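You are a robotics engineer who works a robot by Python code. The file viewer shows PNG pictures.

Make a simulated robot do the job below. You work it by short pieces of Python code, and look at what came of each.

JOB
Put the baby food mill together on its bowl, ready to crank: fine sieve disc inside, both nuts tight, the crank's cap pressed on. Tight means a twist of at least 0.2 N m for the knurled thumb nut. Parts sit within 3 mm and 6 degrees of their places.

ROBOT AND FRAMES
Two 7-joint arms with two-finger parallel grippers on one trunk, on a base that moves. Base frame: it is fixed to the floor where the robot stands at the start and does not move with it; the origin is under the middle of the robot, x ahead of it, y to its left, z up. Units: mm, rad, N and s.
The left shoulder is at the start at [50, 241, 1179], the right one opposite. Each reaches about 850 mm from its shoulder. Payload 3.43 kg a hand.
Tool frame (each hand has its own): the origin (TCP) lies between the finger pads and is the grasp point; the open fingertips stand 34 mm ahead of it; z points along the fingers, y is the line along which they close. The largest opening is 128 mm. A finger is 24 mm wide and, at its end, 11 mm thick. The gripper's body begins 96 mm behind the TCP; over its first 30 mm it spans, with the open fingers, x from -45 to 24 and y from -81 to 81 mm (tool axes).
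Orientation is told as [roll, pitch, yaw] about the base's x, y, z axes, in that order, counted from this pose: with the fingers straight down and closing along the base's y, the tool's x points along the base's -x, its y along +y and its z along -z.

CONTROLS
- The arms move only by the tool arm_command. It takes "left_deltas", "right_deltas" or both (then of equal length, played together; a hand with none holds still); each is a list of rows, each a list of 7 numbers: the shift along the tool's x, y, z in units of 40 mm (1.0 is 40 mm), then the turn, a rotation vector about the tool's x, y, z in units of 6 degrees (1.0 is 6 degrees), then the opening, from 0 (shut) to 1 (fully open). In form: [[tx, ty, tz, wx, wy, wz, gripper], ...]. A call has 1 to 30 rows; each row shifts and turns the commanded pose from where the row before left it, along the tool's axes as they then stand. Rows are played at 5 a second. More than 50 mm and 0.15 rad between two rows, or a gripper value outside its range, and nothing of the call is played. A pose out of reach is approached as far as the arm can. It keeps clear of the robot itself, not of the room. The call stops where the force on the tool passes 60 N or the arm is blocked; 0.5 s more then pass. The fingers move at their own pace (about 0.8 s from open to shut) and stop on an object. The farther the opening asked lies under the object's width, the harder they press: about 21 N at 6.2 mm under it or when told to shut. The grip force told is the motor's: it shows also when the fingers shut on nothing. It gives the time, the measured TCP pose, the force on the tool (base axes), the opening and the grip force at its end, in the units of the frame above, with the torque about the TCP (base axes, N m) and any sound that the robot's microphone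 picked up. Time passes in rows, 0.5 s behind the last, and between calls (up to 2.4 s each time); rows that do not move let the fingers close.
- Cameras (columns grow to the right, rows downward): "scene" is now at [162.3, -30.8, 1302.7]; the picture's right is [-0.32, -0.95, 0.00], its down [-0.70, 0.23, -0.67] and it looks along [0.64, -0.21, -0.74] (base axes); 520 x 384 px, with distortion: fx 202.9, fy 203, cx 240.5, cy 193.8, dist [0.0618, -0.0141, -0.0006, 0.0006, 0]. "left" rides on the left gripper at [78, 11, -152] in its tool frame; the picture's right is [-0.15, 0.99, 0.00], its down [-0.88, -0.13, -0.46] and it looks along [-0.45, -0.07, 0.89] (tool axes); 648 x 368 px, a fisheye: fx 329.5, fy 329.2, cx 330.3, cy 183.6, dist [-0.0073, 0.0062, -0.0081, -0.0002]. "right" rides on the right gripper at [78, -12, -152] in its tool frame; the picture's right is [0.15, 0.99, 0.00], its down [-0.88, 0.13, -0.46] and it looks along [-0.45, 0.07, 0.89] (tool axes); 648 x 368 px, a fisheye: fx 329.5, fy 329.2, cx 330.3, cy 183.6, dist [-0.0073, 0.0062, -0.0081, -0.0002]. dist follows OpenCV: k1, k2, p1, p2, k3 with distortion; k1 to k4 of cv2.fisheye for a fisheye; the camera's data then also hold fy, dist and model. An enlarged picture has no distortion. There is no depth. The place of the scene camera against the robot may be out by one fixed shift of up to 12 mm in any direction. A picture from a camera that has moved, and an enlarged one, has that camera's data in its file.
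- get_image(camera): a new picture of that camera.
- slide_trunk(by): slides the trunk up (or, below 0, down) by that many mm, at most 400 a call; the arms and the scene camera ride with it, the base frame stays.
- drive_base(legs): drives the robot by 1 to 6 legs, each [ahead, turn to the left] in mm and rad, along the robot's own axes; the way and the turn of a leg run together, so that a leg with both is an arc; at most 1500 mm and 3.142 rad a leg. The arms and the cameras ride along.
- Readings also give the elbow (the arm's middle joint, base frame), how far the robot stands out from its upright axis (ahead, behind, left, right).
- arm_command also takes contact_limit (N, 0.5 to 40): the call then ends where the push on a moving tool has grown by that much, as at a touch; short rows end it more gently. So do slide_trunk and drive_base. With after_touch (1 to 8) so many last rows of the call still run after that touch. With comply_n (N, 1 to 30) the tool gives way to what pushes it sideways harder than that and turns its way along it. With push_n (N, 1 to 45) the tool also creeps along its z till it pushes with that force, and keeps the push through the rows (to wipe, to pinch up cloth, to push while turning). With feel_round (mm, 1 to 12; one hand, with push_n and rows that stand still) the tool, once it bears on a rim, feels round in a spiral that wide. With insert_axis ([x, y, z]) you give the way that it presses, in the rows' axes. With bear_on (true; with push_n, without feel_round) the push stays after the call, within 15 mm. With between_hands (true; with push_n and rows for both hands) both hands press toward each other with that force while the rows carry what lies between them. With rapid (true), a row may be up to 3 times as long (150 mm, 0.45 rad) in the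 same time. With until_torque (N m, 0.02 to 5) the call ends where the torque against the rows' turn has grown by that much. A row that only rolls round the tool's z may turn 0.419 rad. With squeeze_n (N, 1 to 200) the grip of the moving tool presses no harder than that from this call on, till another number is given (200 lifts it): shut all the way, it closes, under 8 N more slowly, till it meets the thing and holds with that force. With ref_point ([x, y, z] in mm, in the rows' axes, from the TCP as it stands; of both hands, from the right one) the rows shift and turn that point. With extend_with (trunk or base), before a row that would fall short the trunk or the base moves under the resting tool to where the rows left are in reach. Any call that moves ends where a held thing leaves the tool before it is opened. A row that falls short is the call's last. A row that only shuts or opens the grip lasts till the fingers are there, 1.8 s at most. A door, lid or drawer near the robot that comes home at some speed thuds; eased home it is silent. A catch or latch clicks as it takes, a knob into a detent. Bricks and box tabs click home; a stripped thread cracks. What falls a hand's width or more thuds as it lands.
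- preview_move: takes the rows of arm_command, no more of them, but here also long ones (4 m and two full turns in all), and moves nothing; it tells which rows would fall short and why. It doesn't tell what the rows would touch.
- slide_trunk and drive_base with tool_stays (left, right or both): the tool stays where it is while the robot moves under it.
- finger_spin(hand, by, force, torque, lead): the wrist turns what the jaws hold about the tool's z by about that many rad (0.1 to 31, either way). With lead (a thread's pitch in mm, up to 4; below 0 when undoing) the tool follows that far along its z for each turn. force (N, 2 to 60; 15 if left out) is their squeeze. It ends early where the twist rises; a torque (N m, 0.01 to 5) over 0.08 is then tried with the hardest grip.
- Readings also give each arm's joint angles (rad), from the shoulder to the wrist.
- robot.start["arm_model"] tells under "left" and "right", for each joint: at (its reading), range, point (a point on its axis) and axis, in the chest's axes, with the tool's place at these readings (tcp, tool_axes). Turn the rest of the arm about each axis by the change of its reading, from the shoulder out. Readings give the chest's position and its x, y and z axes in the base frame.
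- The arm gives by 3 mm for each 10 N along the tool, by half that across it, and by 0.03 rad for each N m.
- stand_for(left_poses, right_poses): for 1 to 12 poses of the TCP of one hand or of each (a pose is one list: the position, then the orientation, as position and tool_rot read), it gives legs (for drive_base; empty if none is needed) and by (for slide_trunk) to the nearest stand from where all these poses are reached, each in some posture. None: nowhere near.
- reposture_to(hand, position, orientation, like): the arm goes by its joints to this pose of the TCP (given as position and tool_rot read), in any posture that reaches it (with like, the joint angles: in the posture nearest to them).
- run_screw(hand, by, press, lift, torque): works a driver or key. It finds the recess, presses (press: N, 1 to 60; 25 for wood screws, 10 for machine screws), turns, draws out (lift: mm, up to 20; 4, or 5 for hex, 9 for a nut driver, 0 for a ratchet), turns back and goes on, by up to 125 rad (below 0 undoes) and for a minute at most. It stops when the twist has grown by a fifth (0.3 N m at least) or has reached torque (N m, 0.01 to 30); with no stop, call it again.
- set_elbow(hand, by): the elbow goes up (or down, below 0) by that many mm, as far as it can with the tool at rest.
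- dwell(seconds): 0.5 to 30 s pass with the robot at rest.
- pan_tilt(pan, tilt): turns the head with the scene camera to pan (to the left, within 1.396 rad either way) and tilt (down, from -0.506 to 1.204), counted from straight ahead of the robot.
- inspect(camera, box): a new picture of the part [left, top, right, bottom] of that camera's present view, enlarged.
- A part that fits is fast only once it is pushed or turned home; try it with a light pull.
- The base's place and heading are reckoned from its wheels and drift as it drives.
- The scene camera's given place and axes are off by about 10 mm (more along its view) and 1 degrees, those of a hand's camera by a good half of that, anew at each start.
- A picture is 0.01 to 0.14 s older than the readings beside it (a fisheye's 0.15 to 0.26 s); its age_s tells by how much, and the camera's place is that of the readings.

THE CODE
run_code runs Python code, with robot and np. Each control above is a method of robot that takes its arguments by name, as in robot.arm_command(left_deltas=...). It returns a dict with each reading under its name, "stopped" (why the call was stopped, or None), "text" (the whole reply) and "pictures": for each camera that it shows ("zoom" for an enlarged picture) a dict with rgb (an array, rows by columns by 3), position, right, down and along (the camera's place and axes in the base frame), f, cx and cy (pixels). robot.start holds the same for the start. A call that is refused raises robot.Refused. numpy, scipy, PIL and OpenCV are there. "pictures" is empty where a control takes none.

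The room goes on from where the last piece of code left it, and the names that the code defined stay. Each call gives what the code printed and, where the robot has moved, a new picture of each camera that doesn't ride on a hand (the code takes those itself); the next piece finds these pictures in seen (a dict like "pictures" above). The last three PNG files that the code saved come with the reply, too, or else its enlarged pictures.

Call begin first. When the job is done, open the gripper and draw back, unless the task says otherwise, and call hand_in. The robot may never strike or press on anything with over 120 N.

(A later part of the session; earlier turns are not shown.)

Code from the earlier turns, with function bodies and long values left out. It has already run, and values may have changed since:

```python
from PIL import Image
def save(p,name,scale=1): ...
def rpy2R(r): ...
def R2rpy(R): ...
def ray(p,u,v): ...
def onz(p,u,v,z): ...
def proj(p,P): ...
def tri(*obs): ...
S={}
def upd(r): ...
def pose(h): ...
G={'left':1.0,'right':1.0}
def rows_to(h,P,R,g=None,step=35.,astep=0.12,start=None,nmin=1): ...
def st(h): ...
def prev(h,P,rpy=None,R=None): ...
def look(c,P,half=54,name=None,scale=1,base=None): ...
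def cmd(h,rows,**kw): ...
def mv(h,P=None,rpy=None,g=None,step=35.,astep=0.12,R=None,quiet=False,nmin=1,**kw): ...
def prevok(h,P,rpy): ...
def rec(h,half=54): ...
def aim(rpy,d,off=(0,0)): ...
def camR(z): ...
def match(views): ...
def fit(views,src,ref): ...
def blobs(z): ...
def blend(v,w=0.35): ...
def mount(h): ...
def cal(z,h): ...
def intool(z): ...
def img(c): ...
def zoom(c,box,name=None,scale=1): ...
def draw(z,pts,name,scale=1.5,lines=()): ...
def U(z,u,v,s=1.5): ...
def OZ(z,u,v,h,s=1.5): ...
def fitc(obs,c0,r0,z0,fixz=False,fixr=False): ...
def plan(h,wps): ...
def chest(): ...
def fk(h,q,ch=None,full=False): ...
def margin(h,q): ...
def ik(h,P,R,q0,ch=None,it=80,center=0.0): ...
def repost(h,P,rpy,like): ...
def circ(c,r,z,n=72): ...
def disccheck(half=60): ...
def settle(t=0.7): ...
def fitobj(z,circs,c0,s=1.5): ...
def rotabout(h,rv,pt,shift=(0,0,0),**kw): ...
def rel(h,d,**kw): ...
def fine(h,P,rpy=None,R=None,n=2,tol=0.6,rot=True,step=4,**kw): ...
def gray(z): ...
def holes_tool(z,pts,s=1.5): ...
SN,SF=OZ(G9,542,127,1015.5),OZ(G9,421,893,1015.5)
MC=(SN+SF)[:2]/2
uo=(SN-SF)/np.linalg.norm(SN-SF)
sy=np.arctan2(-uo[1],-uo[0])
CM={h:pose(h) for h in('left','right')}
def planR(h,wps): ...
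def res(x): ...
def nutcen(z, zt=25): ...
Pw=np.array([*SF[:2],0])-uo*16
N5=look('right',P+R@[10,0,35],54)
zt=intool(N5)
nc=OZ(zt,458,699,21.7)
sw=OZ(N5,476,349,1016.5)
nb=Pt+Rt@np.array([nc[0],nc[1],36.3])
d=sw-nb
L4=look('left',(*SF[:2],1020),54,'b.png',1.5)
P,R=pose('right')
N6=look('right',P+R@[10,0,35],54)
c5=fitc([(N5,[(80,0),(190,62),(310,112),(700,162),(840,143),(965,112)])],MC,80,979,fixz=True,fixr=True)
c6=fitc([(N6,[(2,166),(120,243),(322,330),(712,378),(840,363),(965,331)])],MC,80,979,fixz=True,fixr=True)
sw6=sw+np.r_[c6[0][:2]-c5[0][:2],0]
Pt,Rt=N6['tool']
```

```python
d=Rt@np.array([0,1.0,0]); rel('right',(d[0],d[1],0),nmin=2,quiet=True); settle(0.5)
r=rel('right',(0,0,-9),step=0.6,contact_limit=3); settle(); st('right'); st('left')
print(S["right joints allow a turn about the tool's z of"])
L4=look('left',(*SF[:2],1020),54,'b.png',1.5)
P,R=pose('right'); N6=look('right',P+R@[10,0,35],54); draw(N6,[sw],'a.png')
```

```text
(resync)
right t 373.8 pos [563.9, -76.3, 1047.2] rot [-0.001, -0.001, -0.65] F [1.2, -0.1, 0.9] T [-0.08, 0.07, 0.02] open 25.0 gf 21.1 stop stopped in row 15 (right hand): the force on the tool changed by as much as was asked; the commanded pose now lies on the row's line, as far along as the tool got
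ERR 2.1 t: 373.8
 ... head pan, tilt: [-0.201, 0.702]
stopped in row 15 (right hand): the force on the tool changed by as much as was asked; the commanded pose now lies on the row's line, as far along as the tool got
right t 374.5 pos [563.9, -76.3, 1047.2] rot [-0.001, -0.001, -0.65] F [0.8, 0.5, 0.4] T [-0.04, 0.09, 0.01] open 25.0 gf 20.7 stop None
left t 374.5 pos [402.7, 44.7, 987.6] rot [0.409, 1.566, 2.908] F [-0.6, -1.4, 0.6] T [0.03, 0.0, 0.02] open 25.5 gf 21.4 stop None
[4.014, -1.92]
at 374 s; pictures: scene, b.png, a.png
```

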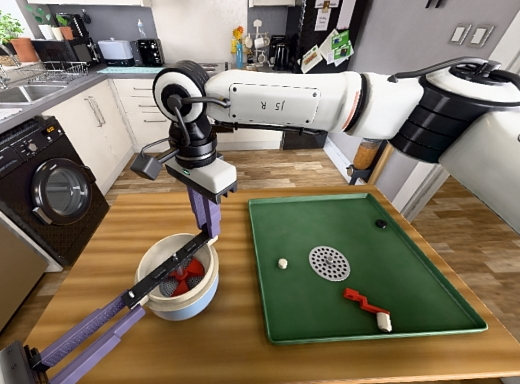

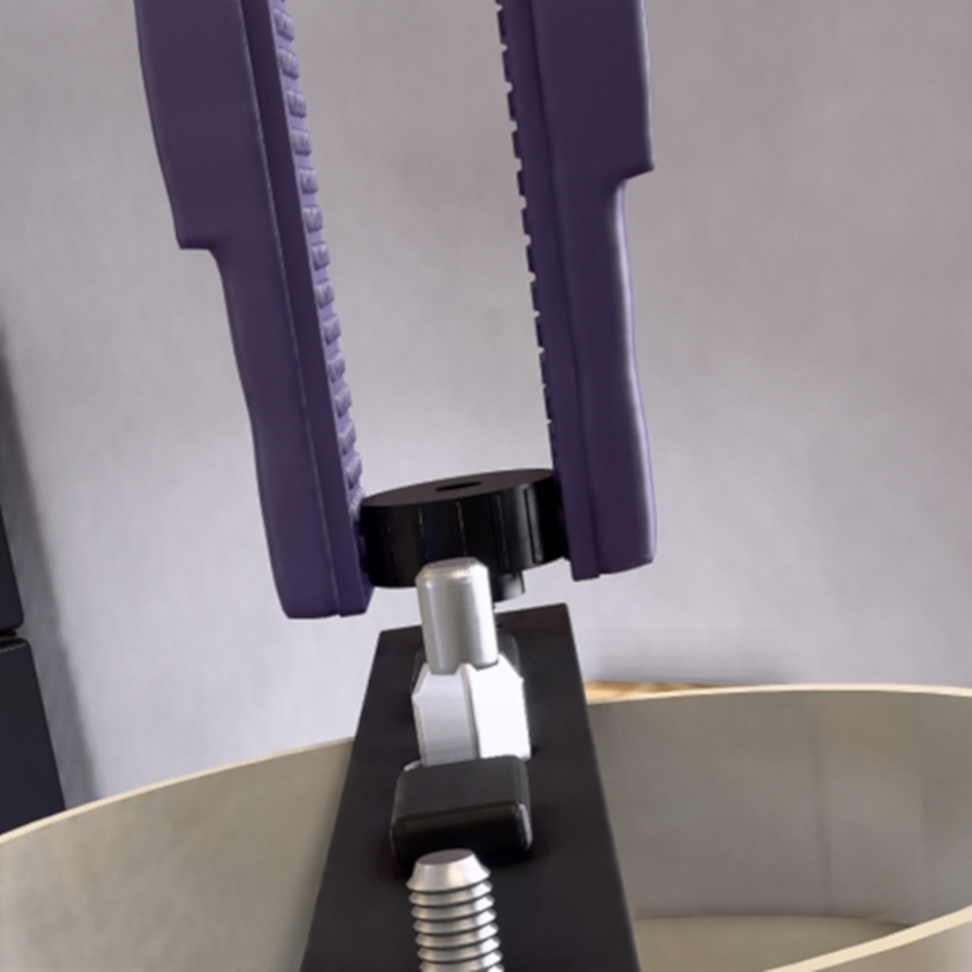

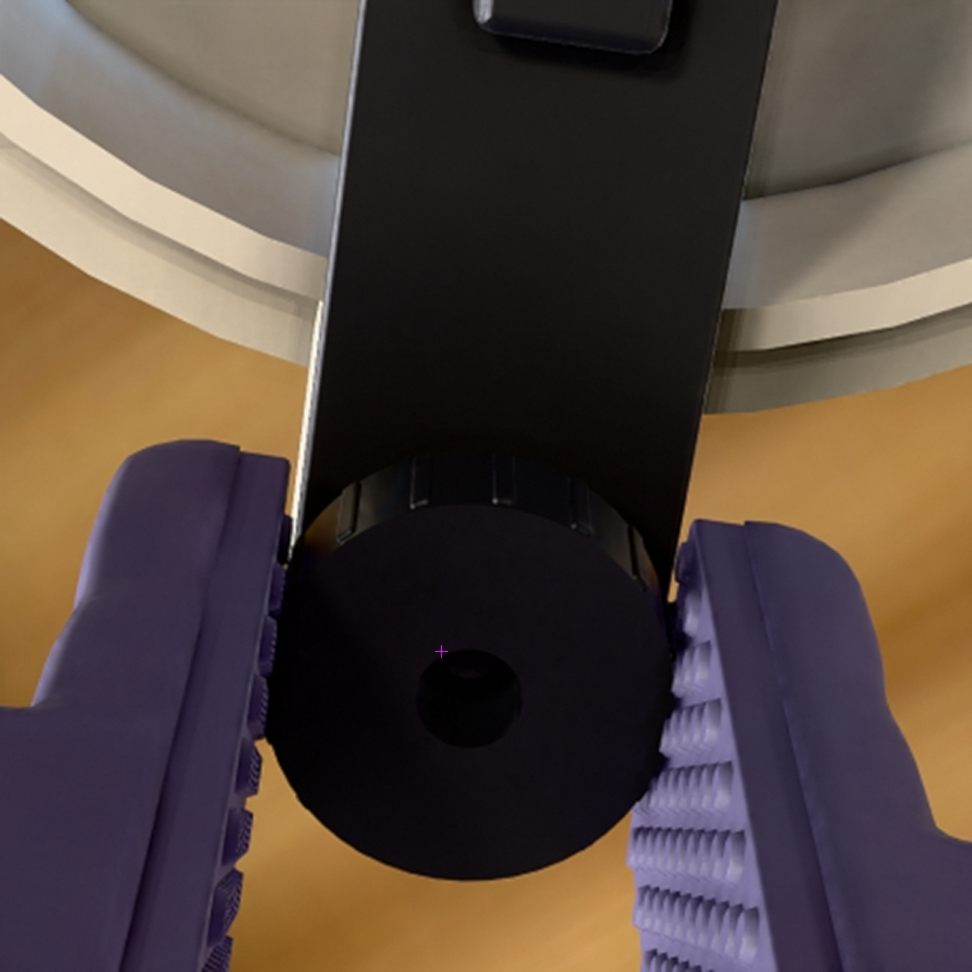

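```python
def extra(r):
    t=r['text']; i=t.find('head pan'); return t[t.find('\n',i)+1:] if '\n' in t[i:] else ''
rows=[[0,0,0,0,0,1.3,0]]*26
print(robot.preview_move(right_deltas=rows)['text'])
r=cmd('right',rows,push_n=3,ref_point=[1.5,-0.3,22],until_torque=0.15); st('right'); st('left'); print(extra(r))
settle(); st('right')
L4=look('left',(*SF[:2],1020),54,'b.png',1.5)
P,R=pose('right'); N7=look('right',P+R@[10,0,35],54,'a.png',1.5)
```

```text
every row is in reach
(resync)
right t 380.1 pos [561.4, -73.4, 1046.1] rot [-0.002, -0.004, 2.088] F [-1.9, 2.8, 3.2] T [-0.05, 0.04, 0.01] open 25.0 gf 20.9 stop None
left t 380.1 pos [402.7, 44.6, 987.7] rot [0.335, 1.564, 2.835] F [0.5, -0.9, 0.2] T [0.0, 0.03, -0.04] open 25.5 gf 21.4 stop None

right t 380.8 pos [561.4, -73.4, 1046.1] rot [0.0, -0.004, 2.088] F [-1.8, 1.5, 2.1] T [0.02, 0.05, 0.04] open 25.0 gf 21.3 stop None
at 381 s; pictures: scene, b.png, a.png
```

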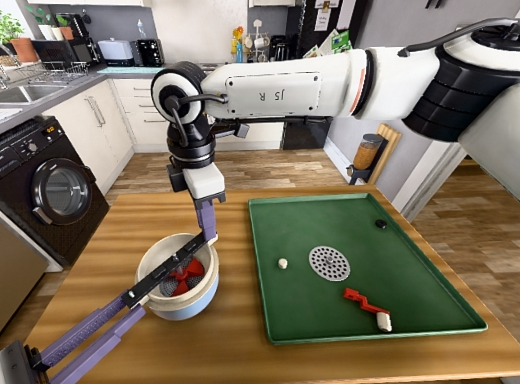

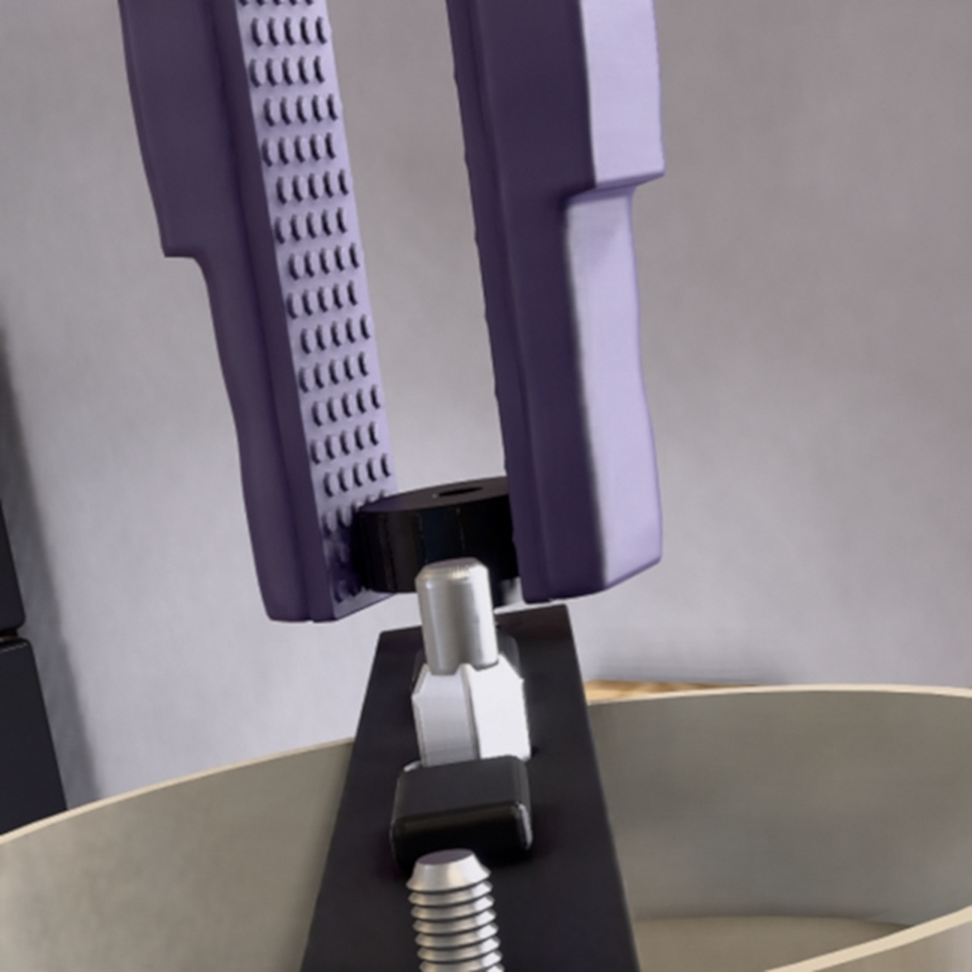

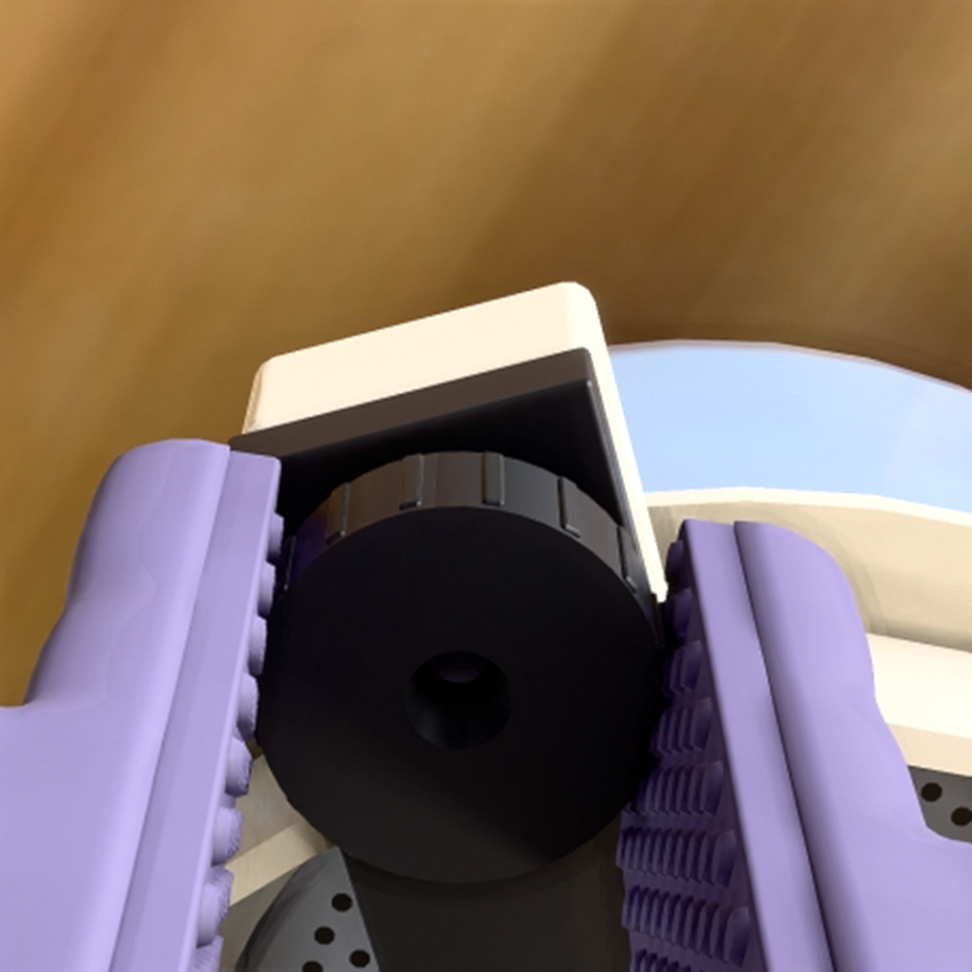

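```python
mv('right',g=0.3,nmin=4); settle(0.5); st('right')
def roll(h,a,per=1.3,**kw):
    n=int(np.ceil(abs(a)/np.radians(6)/per)); rows=[[0,0,0,0,0,a/np.radians(6)/n,G[h]]]*n
    while rows:
        r=cmd(h,rows[:30],**kw); rows=rows[30:]
        if r['stopped']: print(extra(r)); break
    return r
roll('right',-3.54); settle(); st('right')
P,R=pose('right'); N8=look('right',P+R@[10,0,35],54); draw(intool(N8),[(0,0,21.7)],'a.png',lines=[circ((0,0),12.8,21.7)])
L5=look('left',(*SF[:2],1020),54,'b.png',1.5)
```

```text
right t 382.1 pos [561.6, -74.0, 1046.4] rot [0.001, 0.003, 2.091] F [-0.1, 0.3, 0.0] T [0.01, 0.0, -0.01] open 38.0 gf 0.1 stop None
right t 382.6 pos [561.6, -73.9, 1046.5] rot [0.001, 0.003, 2.091] F [0.0, -0.5, -0.9] T [0.0, -0.02, 0.04] open 38.0 gf 0.0 stop None
right t 389.1 pos [561.9, -73.9, 1046.3] rot [0.003, -0.005, -0.65] F [0.7, 0.0, 0.4] T [-0.02, 0.0, 0.02] open 38.0 gf 0.0 stop None
at 389 s; pictures: scene, a.png, b.png
```

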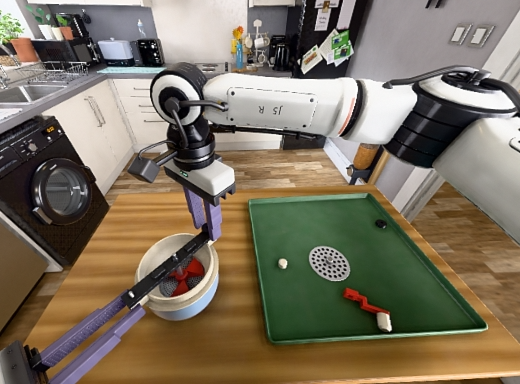

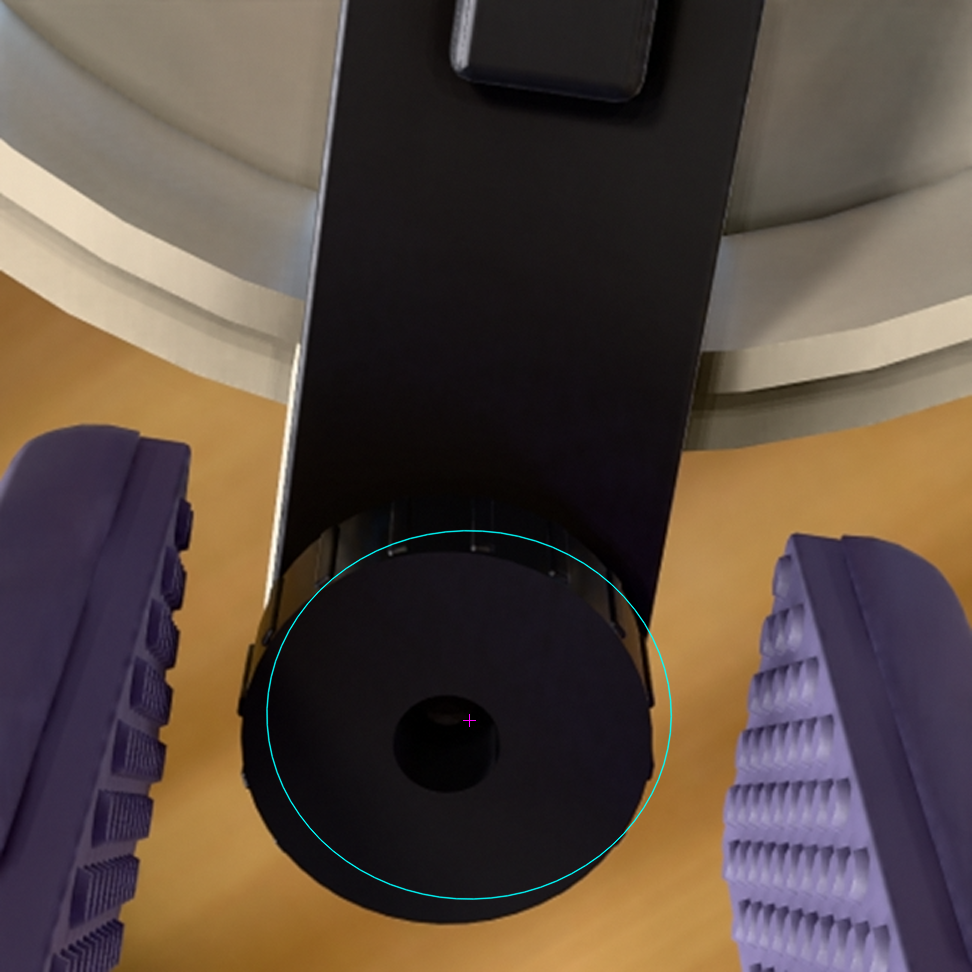

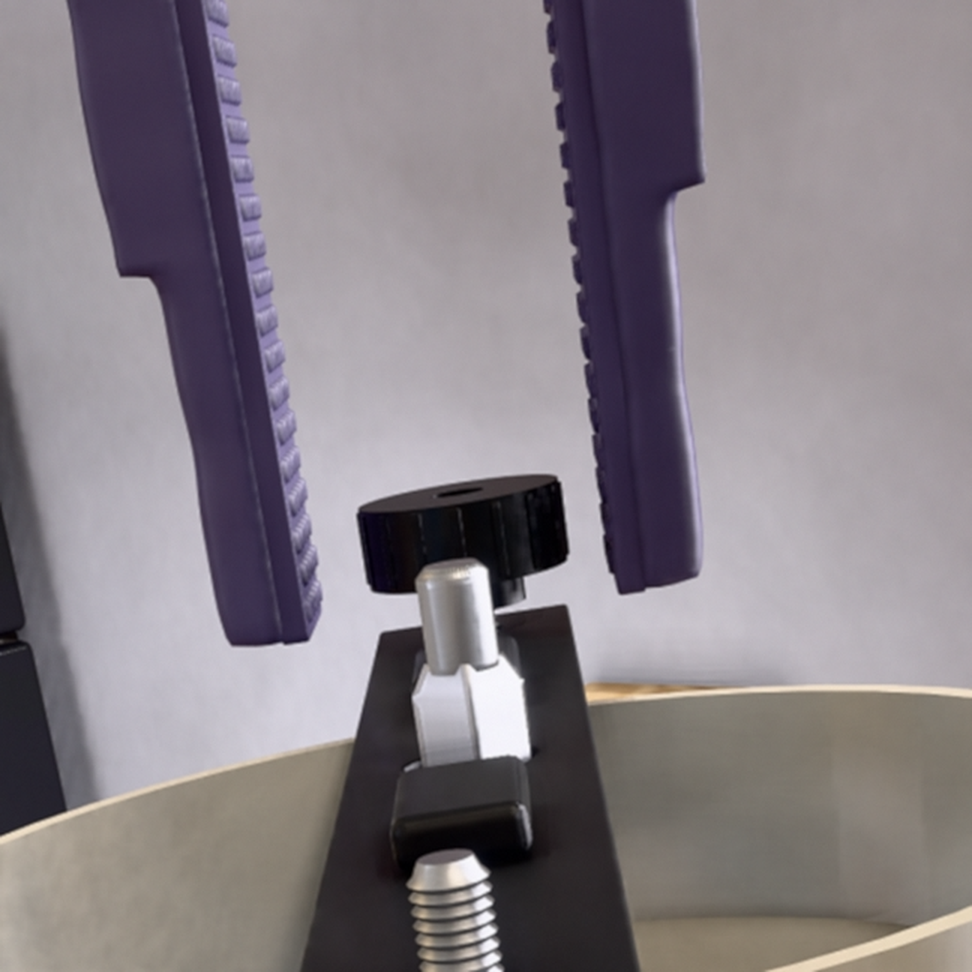

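```python
nc=OZ(intool(N8),446,744,20.8); print(nc); d=R@np.array([nc[0],nc[1],-1.8])
rel('right',d,nmin=2); settle(0.5)
P,R=pose('right'); N8=look('right',P+R@[10,0,35],54); draw(intool(N8),[(0,0,22.6)],'a.png',lines=[circ((0,0),12.8,22.6)])
r=upd(robot.finger_spin(hand='right',by=12.5,force=12,lead=1.0)); CM['right']=pose('right'); G['right']=S['right_opening']/128
st('right'); st('left'); print(extra(r))
L5=look('left',(*SF[:2],1020),54,'b.png',1.5)
P,R=pose('right'); N9=look('right',P+R@[10,0,35],54); draw(intool(N9),[(0,0,22.6)],'c.png',lines=[circ((0,0),12.8,22.6)])
```

```text
[-1.443 -1.226 20.8  ]
right t 389.7 pos [562.8, -75.0, 1046.5] rot [0.003, -0.005, -0.65] F [-0.2, -0.3, -0.3] T [-0.04, 0.01, 0.0] open 38.0 gf 0.1 stop None
right t 430.1 pos [563.4, -74.1, 1043.9] rot [0.01, -0.006, 2.551] F [0.1, 0.0, -0.2] T [-0.01, -0.01, -0.05] open 37.7 gf 0.0 stop None
left t 430.1 pos [402.8, 44.7, 987.6] rot [0.354, 1.566, 2.855] F [0.8, 0.3, 0.3] T [0.03, -0.05, 0.07] open 25.5 gf 21.1 stop None
fingers rolled: 12.497
strokes: 5
at 430 s; pictures: scene, a.png, b.png, c.png
```

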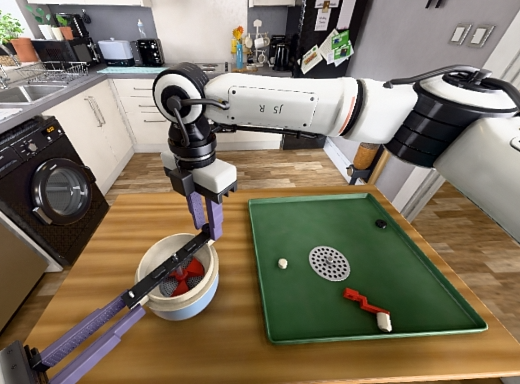

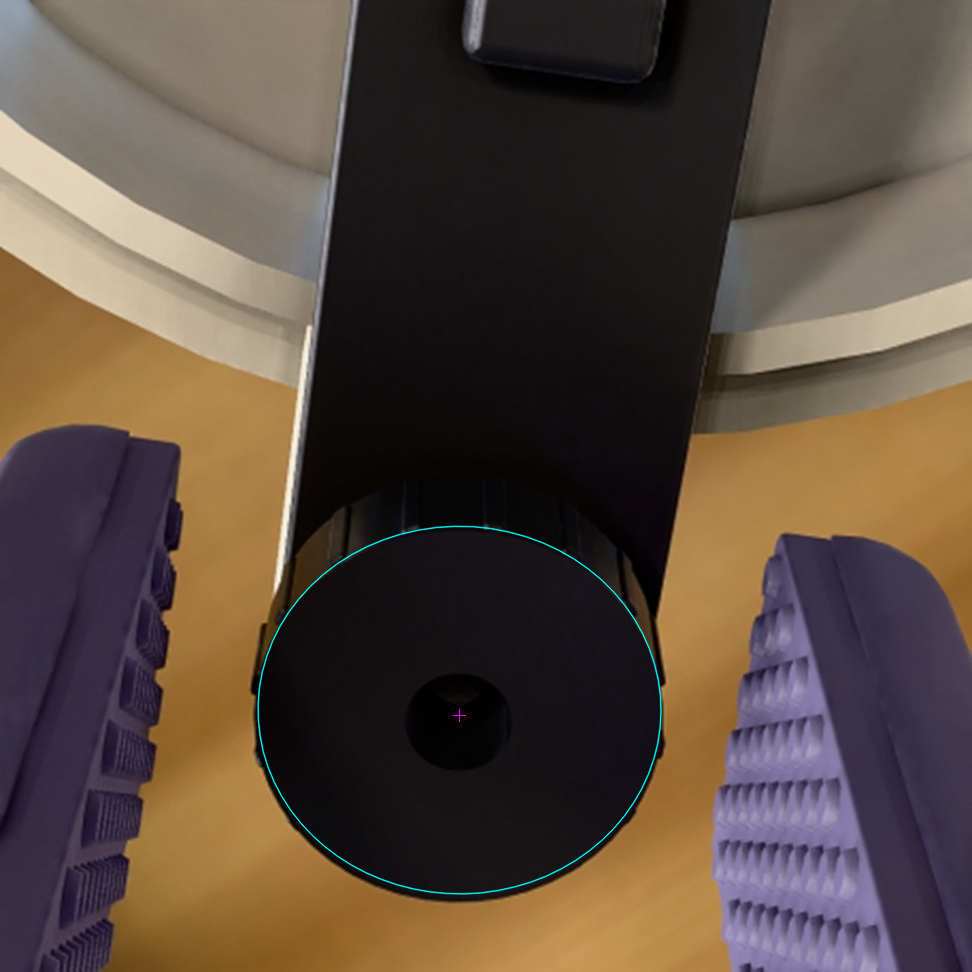

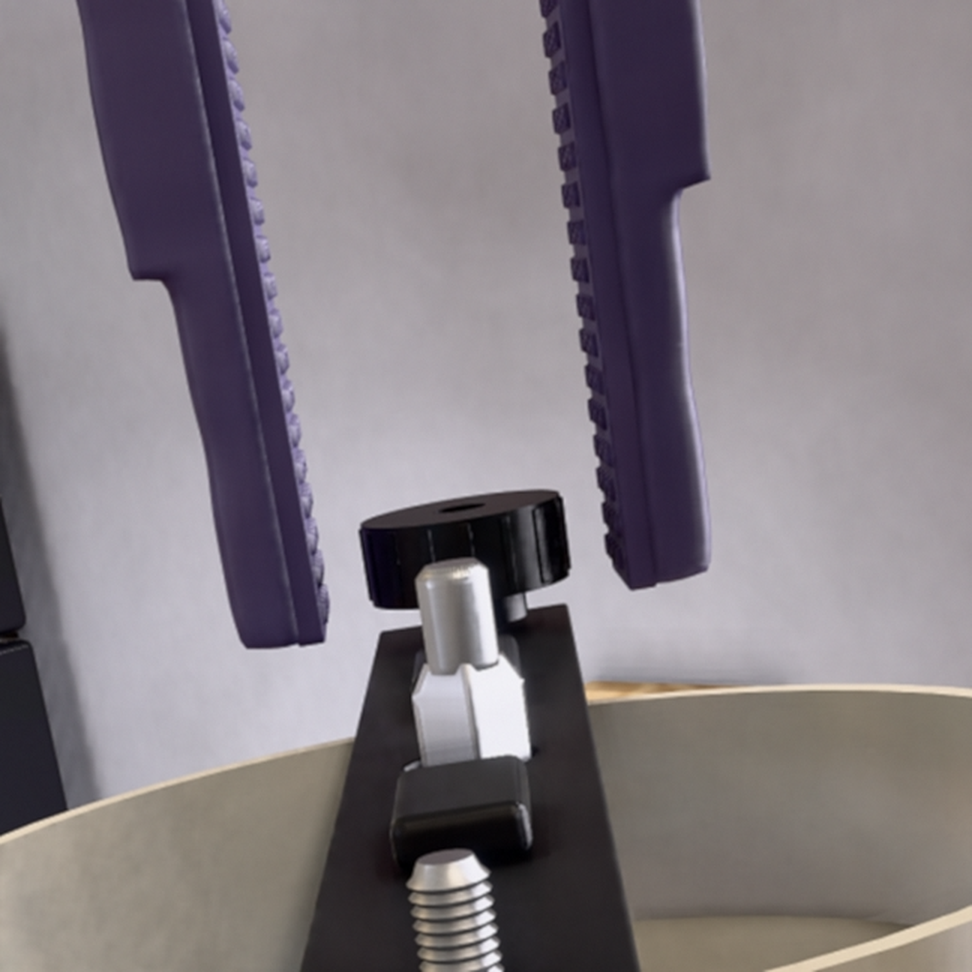

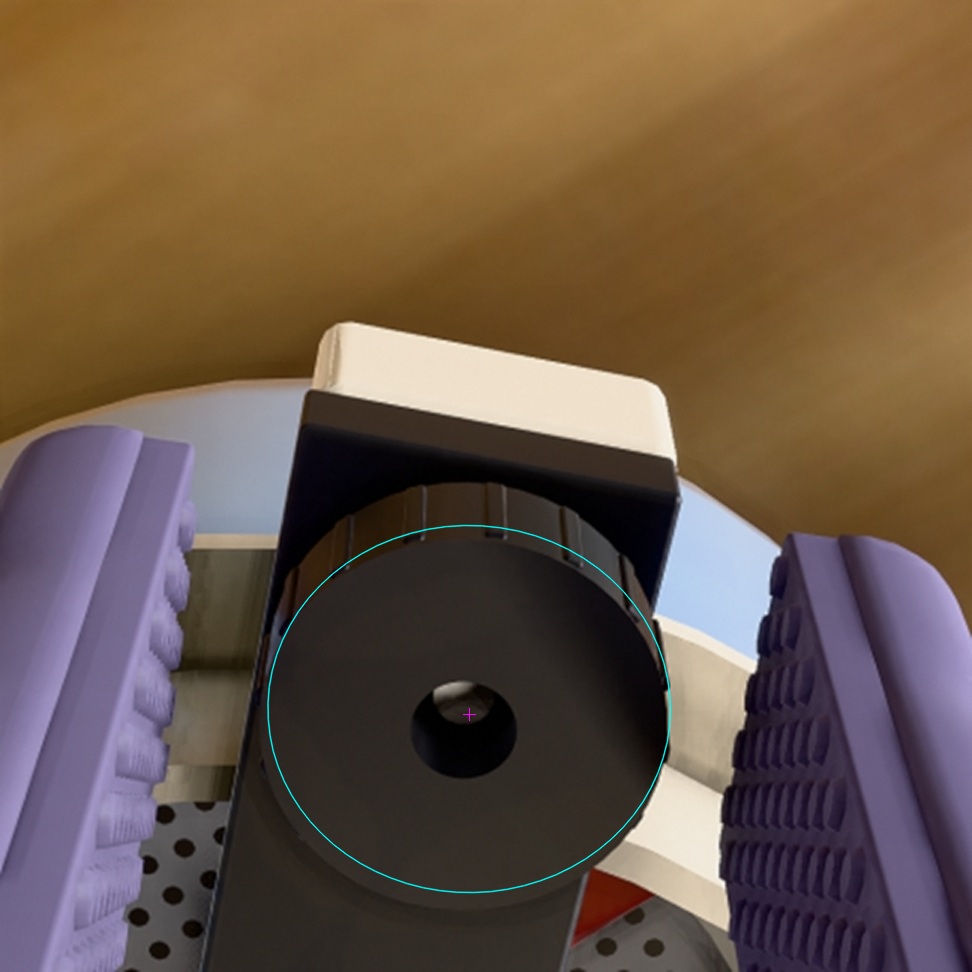

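```python
r=upd(robot.finger_spin(hand='right',by=25,force=12,lead=1.0,torque=0.3)); CM['right']=pose('right'); G['right']=S['right_opening']/128
st('right'); st('left'); print(extra(r))
L5=look('left',(*SF[:2],1020),54,'b.png',1.5)
P,R=pose('right'); N9=look('right',P+R@[10,0,35],54); draw(intool(N9),[(0,0,22.6)],'c.png',lines=[circ((0,0),12.8,22.6)])
```

```text
right t 474.3 pos [561.5, -75.3, 1042.3] rot [0.006, -0.014, 2.534] F [-0.2, 0.6, -0.3] T [0.0, 0.02, 0.0] open 38.1 gf 0.1 stop it turns too hard, or the strokes slip, at about 0.23 N m
left t 474.3 pos [402.8, 44.7, 987.6] rot [0.377, 1.566, 2.878] F [-0.6, 0.3, -0.5] T [0.02, 0.03, 0.04] open 25.5 gf 21.2 stop it turns too hard, or the strokes slip, at about 0.23 N m
fingers rolled: 9.233
strokes: 5
stopped: it turns too hard, or the strokes slip, at about 0.23 N m
at 474 s; pictures: scene, b.png, c.png
```

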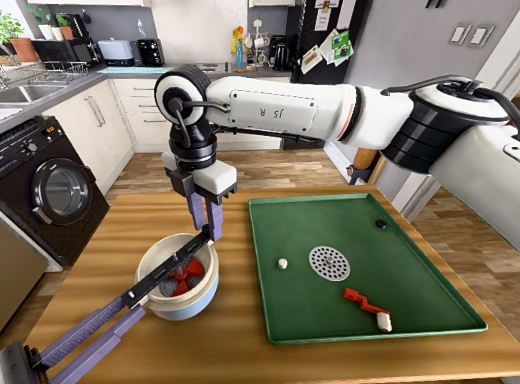

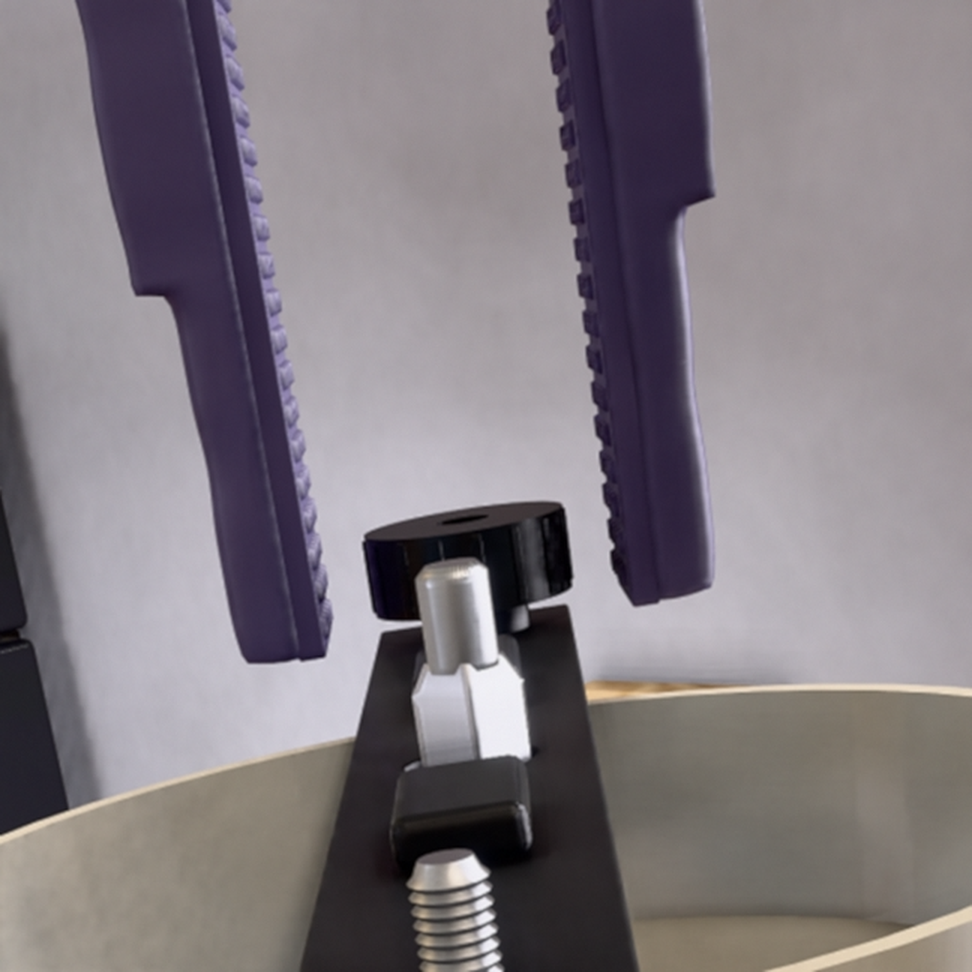

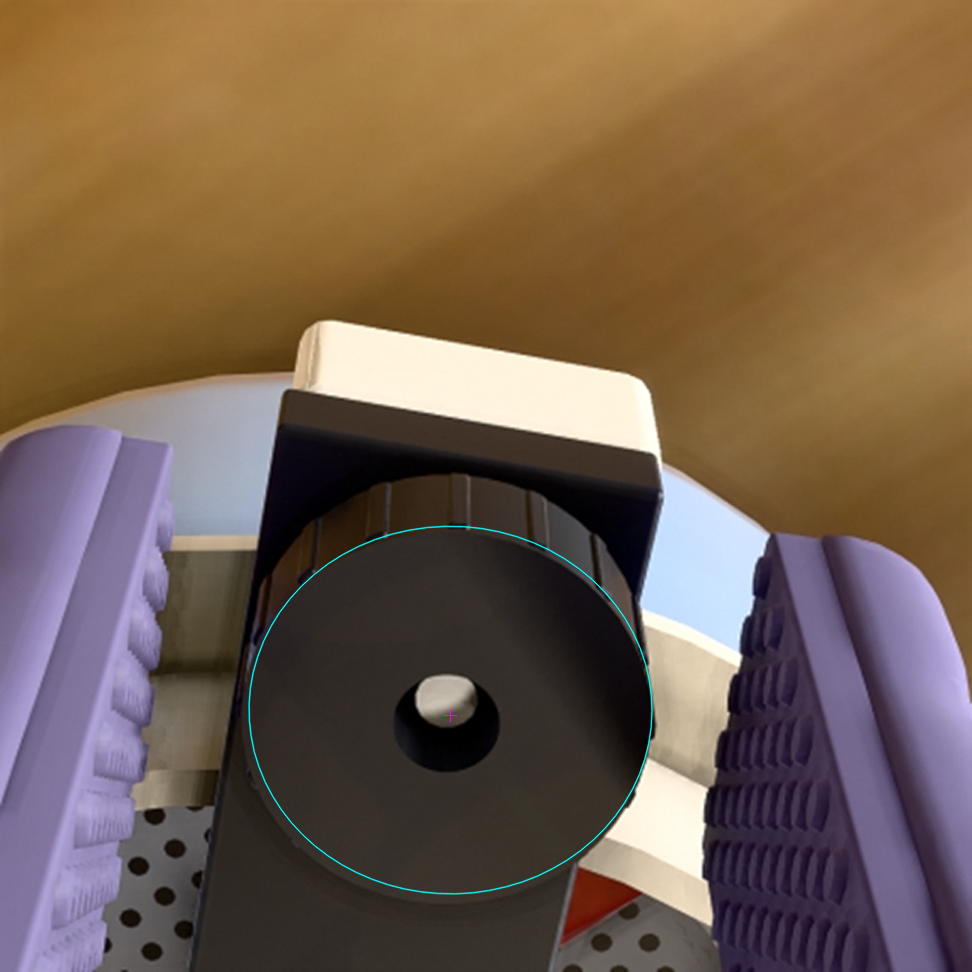

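```python
def tz(n=4):
    a=[]
    for i in range(n):
        settle(0.5); a.append(S['right_torque']+S['right_wrist_force']+S['left_torque']+S['left_wrist_force'])
    return np.mean(a,0)
roll('right',-1.5); t0=tz(6); print('zero',t0)
mv('right',g=0,nmin=6,squeeze_n=200); print('grip',tz(), S['right_gripper_force'],S['right_opening'])
tot=0
for i in range(14):
    roll('right',0.04,per=0.2); tot+=0.04; t=tz(3); print(round(tot,2),S['right_tool_rot'][2],t.round(2))
    if t[2]-t0[2]>0.30: break
```

```text
zero [-0.005 -0.015  0.007 -0.217  0.033  0.    -0.003 -0.035  0.065  0.183  0.233  0.017]
right t 482.0 pos [561.9, -75.3, 1042.1] rot [-0.015, -0.01, -2.251] F [-0.7, 0.1, 1.4] T [0.0, -0.05, 0.02] open 24.2 gf 20.8 stop None
grip [ 0.013  0.01   0.018 -0.25   0.2    0.6   -0.033 -0.108  0.045  0.95   0.025 -0.175] 21.2 24.2
0.04 -2.281 [ 0.   -0.04  0.09 -0.83 -0.37  0.2   0.07  0.08 -0.01  0.17  0.37 -0.17]
0.08 -2.321 [-0.03 -0.04  0.06  0.33 -0.3  -0.17 -0.04 -0.06 -0.01  0.03  0.8  -0.47]
0.12 -2.365 [-0.02 -0.03  0.1  -0.53  0.1  -0.1  -0.05 -0.06 -0.08  0.67 -0.53 -0.53]
0.16 -2.405 [ 0.   -0.01  0.08 -1.03 -0.17 -0.67 -0.07 -0.07 -0.03  0.37 -0.27  0.13]
0.2 -2.445 [-0.03 -0.03  0.09  0.1  -2.1  -0.03 -0.16 -0.09  0.05 -0.47  0.93 -0.07]
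0.24 -2.485 [-0.03 -0.03  0.07  0.83 -1.   -0.47 -0.13 -0.11 -0.02 -0.6   0.73  0.5 ]
0.28 -2.527 [ 0.04 -0.03  0.1   0.47 -0.4   0.17 -0.09 -0.07 -0.07 -0.63  0.9   0.2 ]
0.32 -2.565 [-0.06 -0.05  0.11  0.77 -1.5   0.23 -0.05 -0.07  0.03 -0.3   1.9   0.03]
0.36 -2.604 [-0.11 -0.02  0.11  0.4  -0.57 -0.67 -0.06 -0.09  0.03 -0.87  1.33  0.27]
0.4 -2.646 [ 0.02 -0.01  0.1   0.27 -1.03 -0.4  -0.01 -0.05 -0.01  0.23  1.   -0.03]
0.44 -2.686 [-0.    0.    0.1   0.6  -0.53 -0.1   0.   -0.04 -0.07  0.67  1.13  0.13]
0.48 -2.724 [ 0.01 -0.01  0.1   0.43 -0.67 -0.17  0.06 -0.01 -0.09  0.07  0.93  0.27]
0.52 -2.76 [-0.02 -0.07  0.08  2.07 -0.6  -0.23  0.03 -0.02 -0.13 -1.47  1.    0.03]
0.56 -2.806 [-0.05  0.01  0.04  1.47 -1.83 -0.07 -0.02 -0.09 -0.01 -1.33  1.87 -0.4 ]
at 514 s; pictures: scene
```

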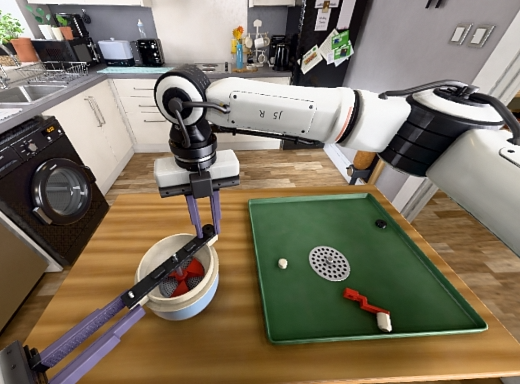

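```python
def boost(z,name,gam=0.55):
    im=(255*(z['rgb']/255.)**gam).astype(np.uint8); Image.fromarray(im).resize((972,972),Image.LANCZOS).save(name)
P,R=pose('right'); box=None
p=img('right'); u,v=proj(intool(p),(5,0,28))[0]; nbox=[u-54,v-54,u+54,v+54]
Na=zoom('right',nbox); boost(Na,'a.png')
r=roll('right',0.17,per=0.3,until_torque=0.2); st('right'); st('left')
Nb=zoom('right',nbox); boost(Nb,'b.png'); print(tz())
L5=look('left',(*SF[:2],1020),54); boost(L5,'c.png')
```

```text
(resync)
stopped in row 3 (right hand): the torque grew by the amount asked; the commanded pose is now the measured one
right t 515.1 pos [562.9, -74.7, 1042.7] rot [-0.003, -0.013, -2.827] F [0.0, 0.6, 0.3] T [0.03, 0.04, -0.08] open 24.9 gf 21.1 stop stopped in row 3 (right hand): the torque grew by the amount asked; the commanded pose is now the measured one
left t 515.1 pos [400.3, 45.4, 987.0] rot [0.319, 1.567, 2.82] F [0.0, 0.0, -0.1] T [-0.06, -0.2, 0.02] open 25.5 gf 20.8 stop stopped in row 3 (right hand): the torque grew by the amount asked; the commanded pose is now the measured one
[ 0.002 -0.005 -0.035 -0.225  0.15  -0.2    0.003 -0.03  -0.038 -0.1   -0.425  0.3  ]
at 517 s; pictures: scene, a.png, b.png, c.png
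```

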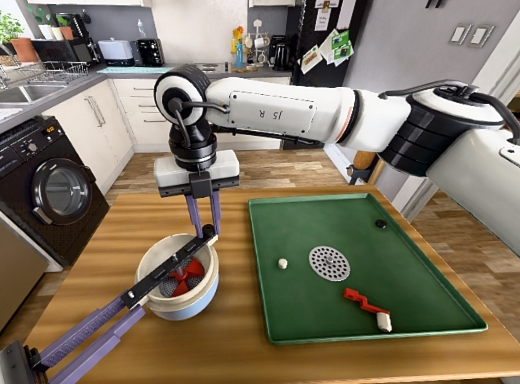

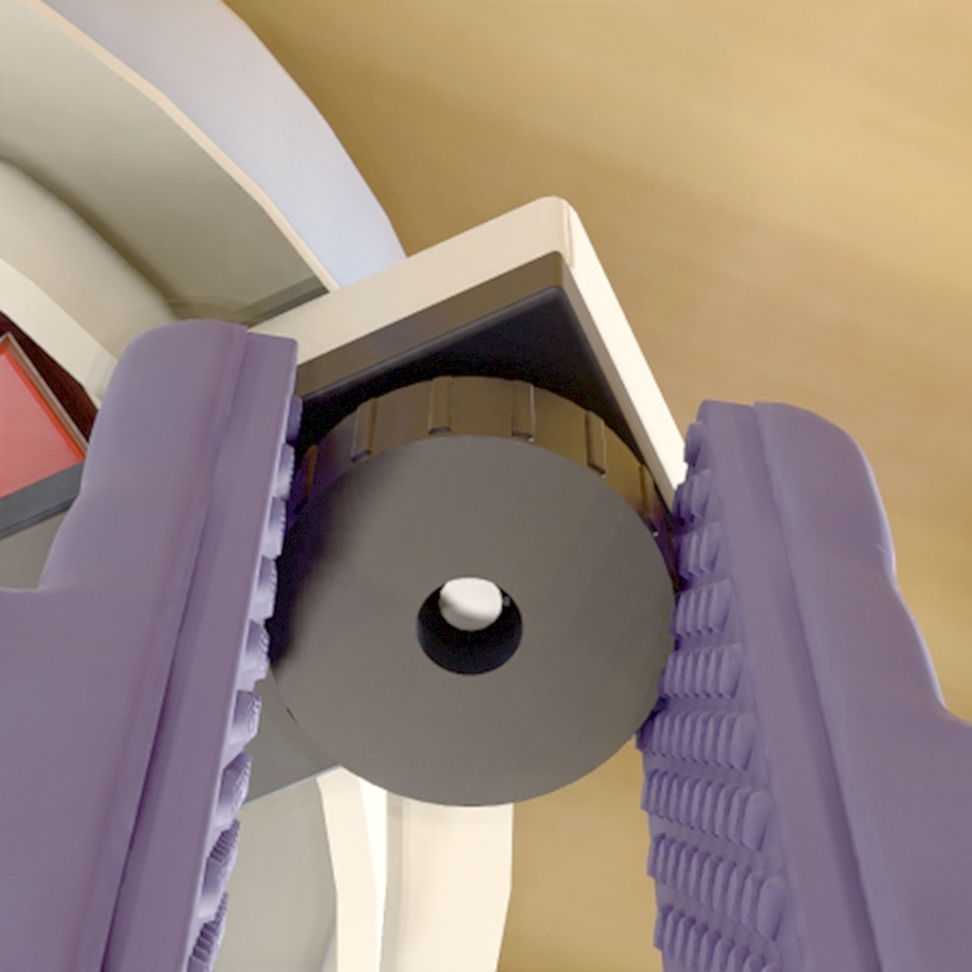

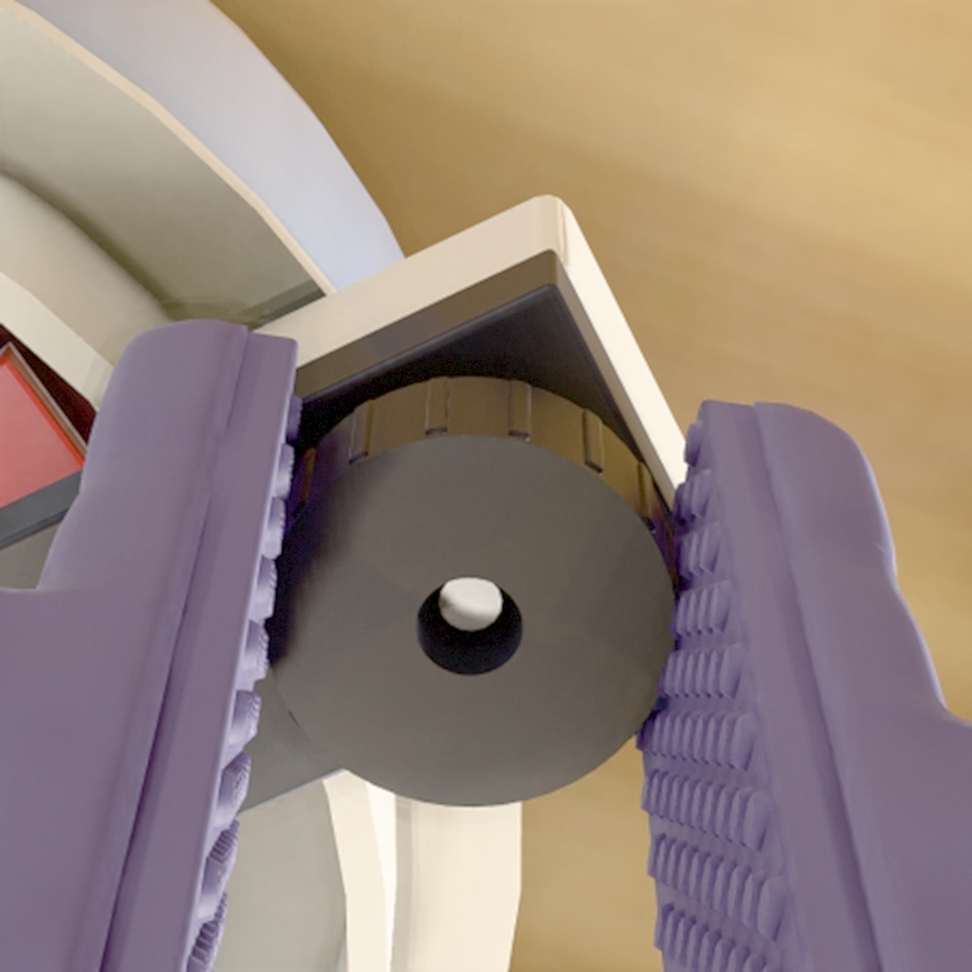

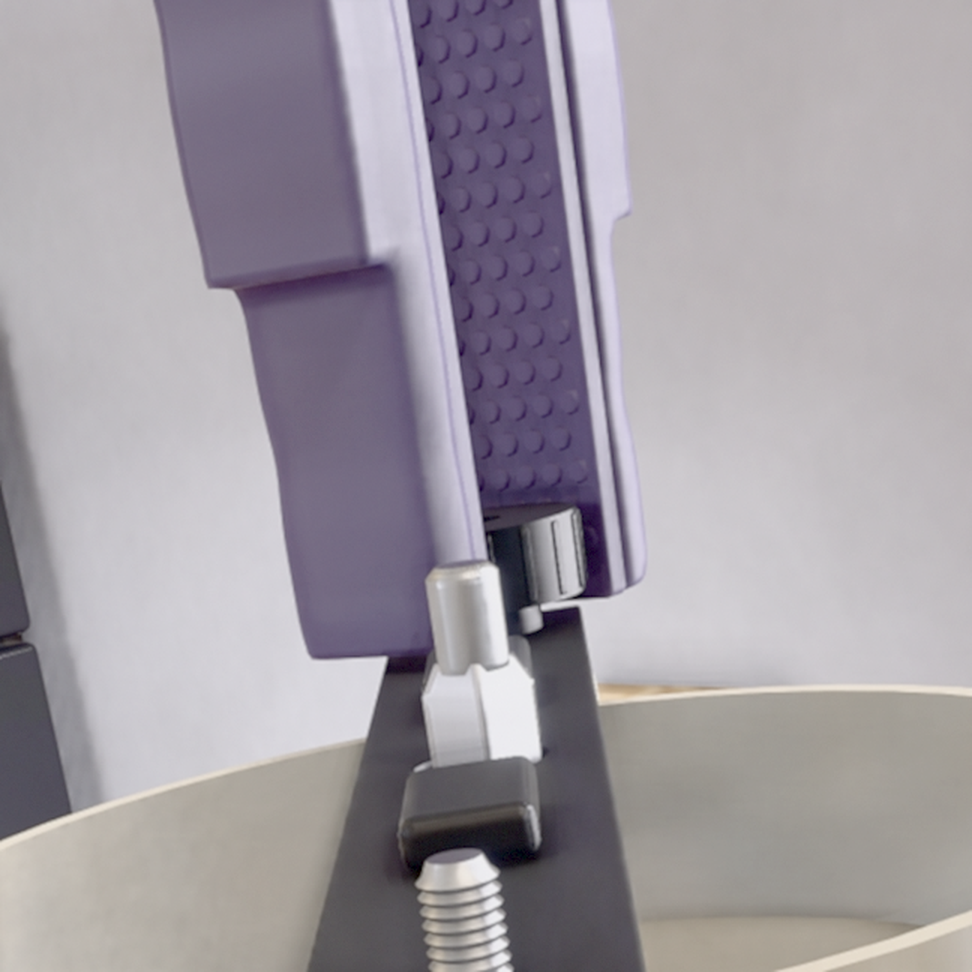

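```python
y0=S['right_tool_rot'][2]
r=roll('right',0.5,per=0.6,until_torque=0.33); st('right'); st('left'); print('rolled',y0-S['right_tool_rot'][2])
Nb=zoom('right',nbox); boost(Nb,'b.png'); print(tz())
```

```text
right t 520.0 pos [561.6, -75.2, 1043.3] rot [0.001, -0.011, 2.968] F [-0.7, -0.4, 2.7] T [-0.12, -0.02, 0.1] open 23.5 gf 21.2 stop None
left t 520.0 pos [400.3, 45.8, 987.0] rot [0.38, 1.568, 2.879] F [-0.1, 0.7, 0.3] T [0.09, 0.2, -0.14] open 25.5 gf 21.2 stop None
rolled -5.793
[-0.025 -0.003  0.08   0.4   -0.75   4.225  0.062  0.075 -0.038  0.375  0.25  -0.225]
at 522 s; pictures: scene, b.png
```

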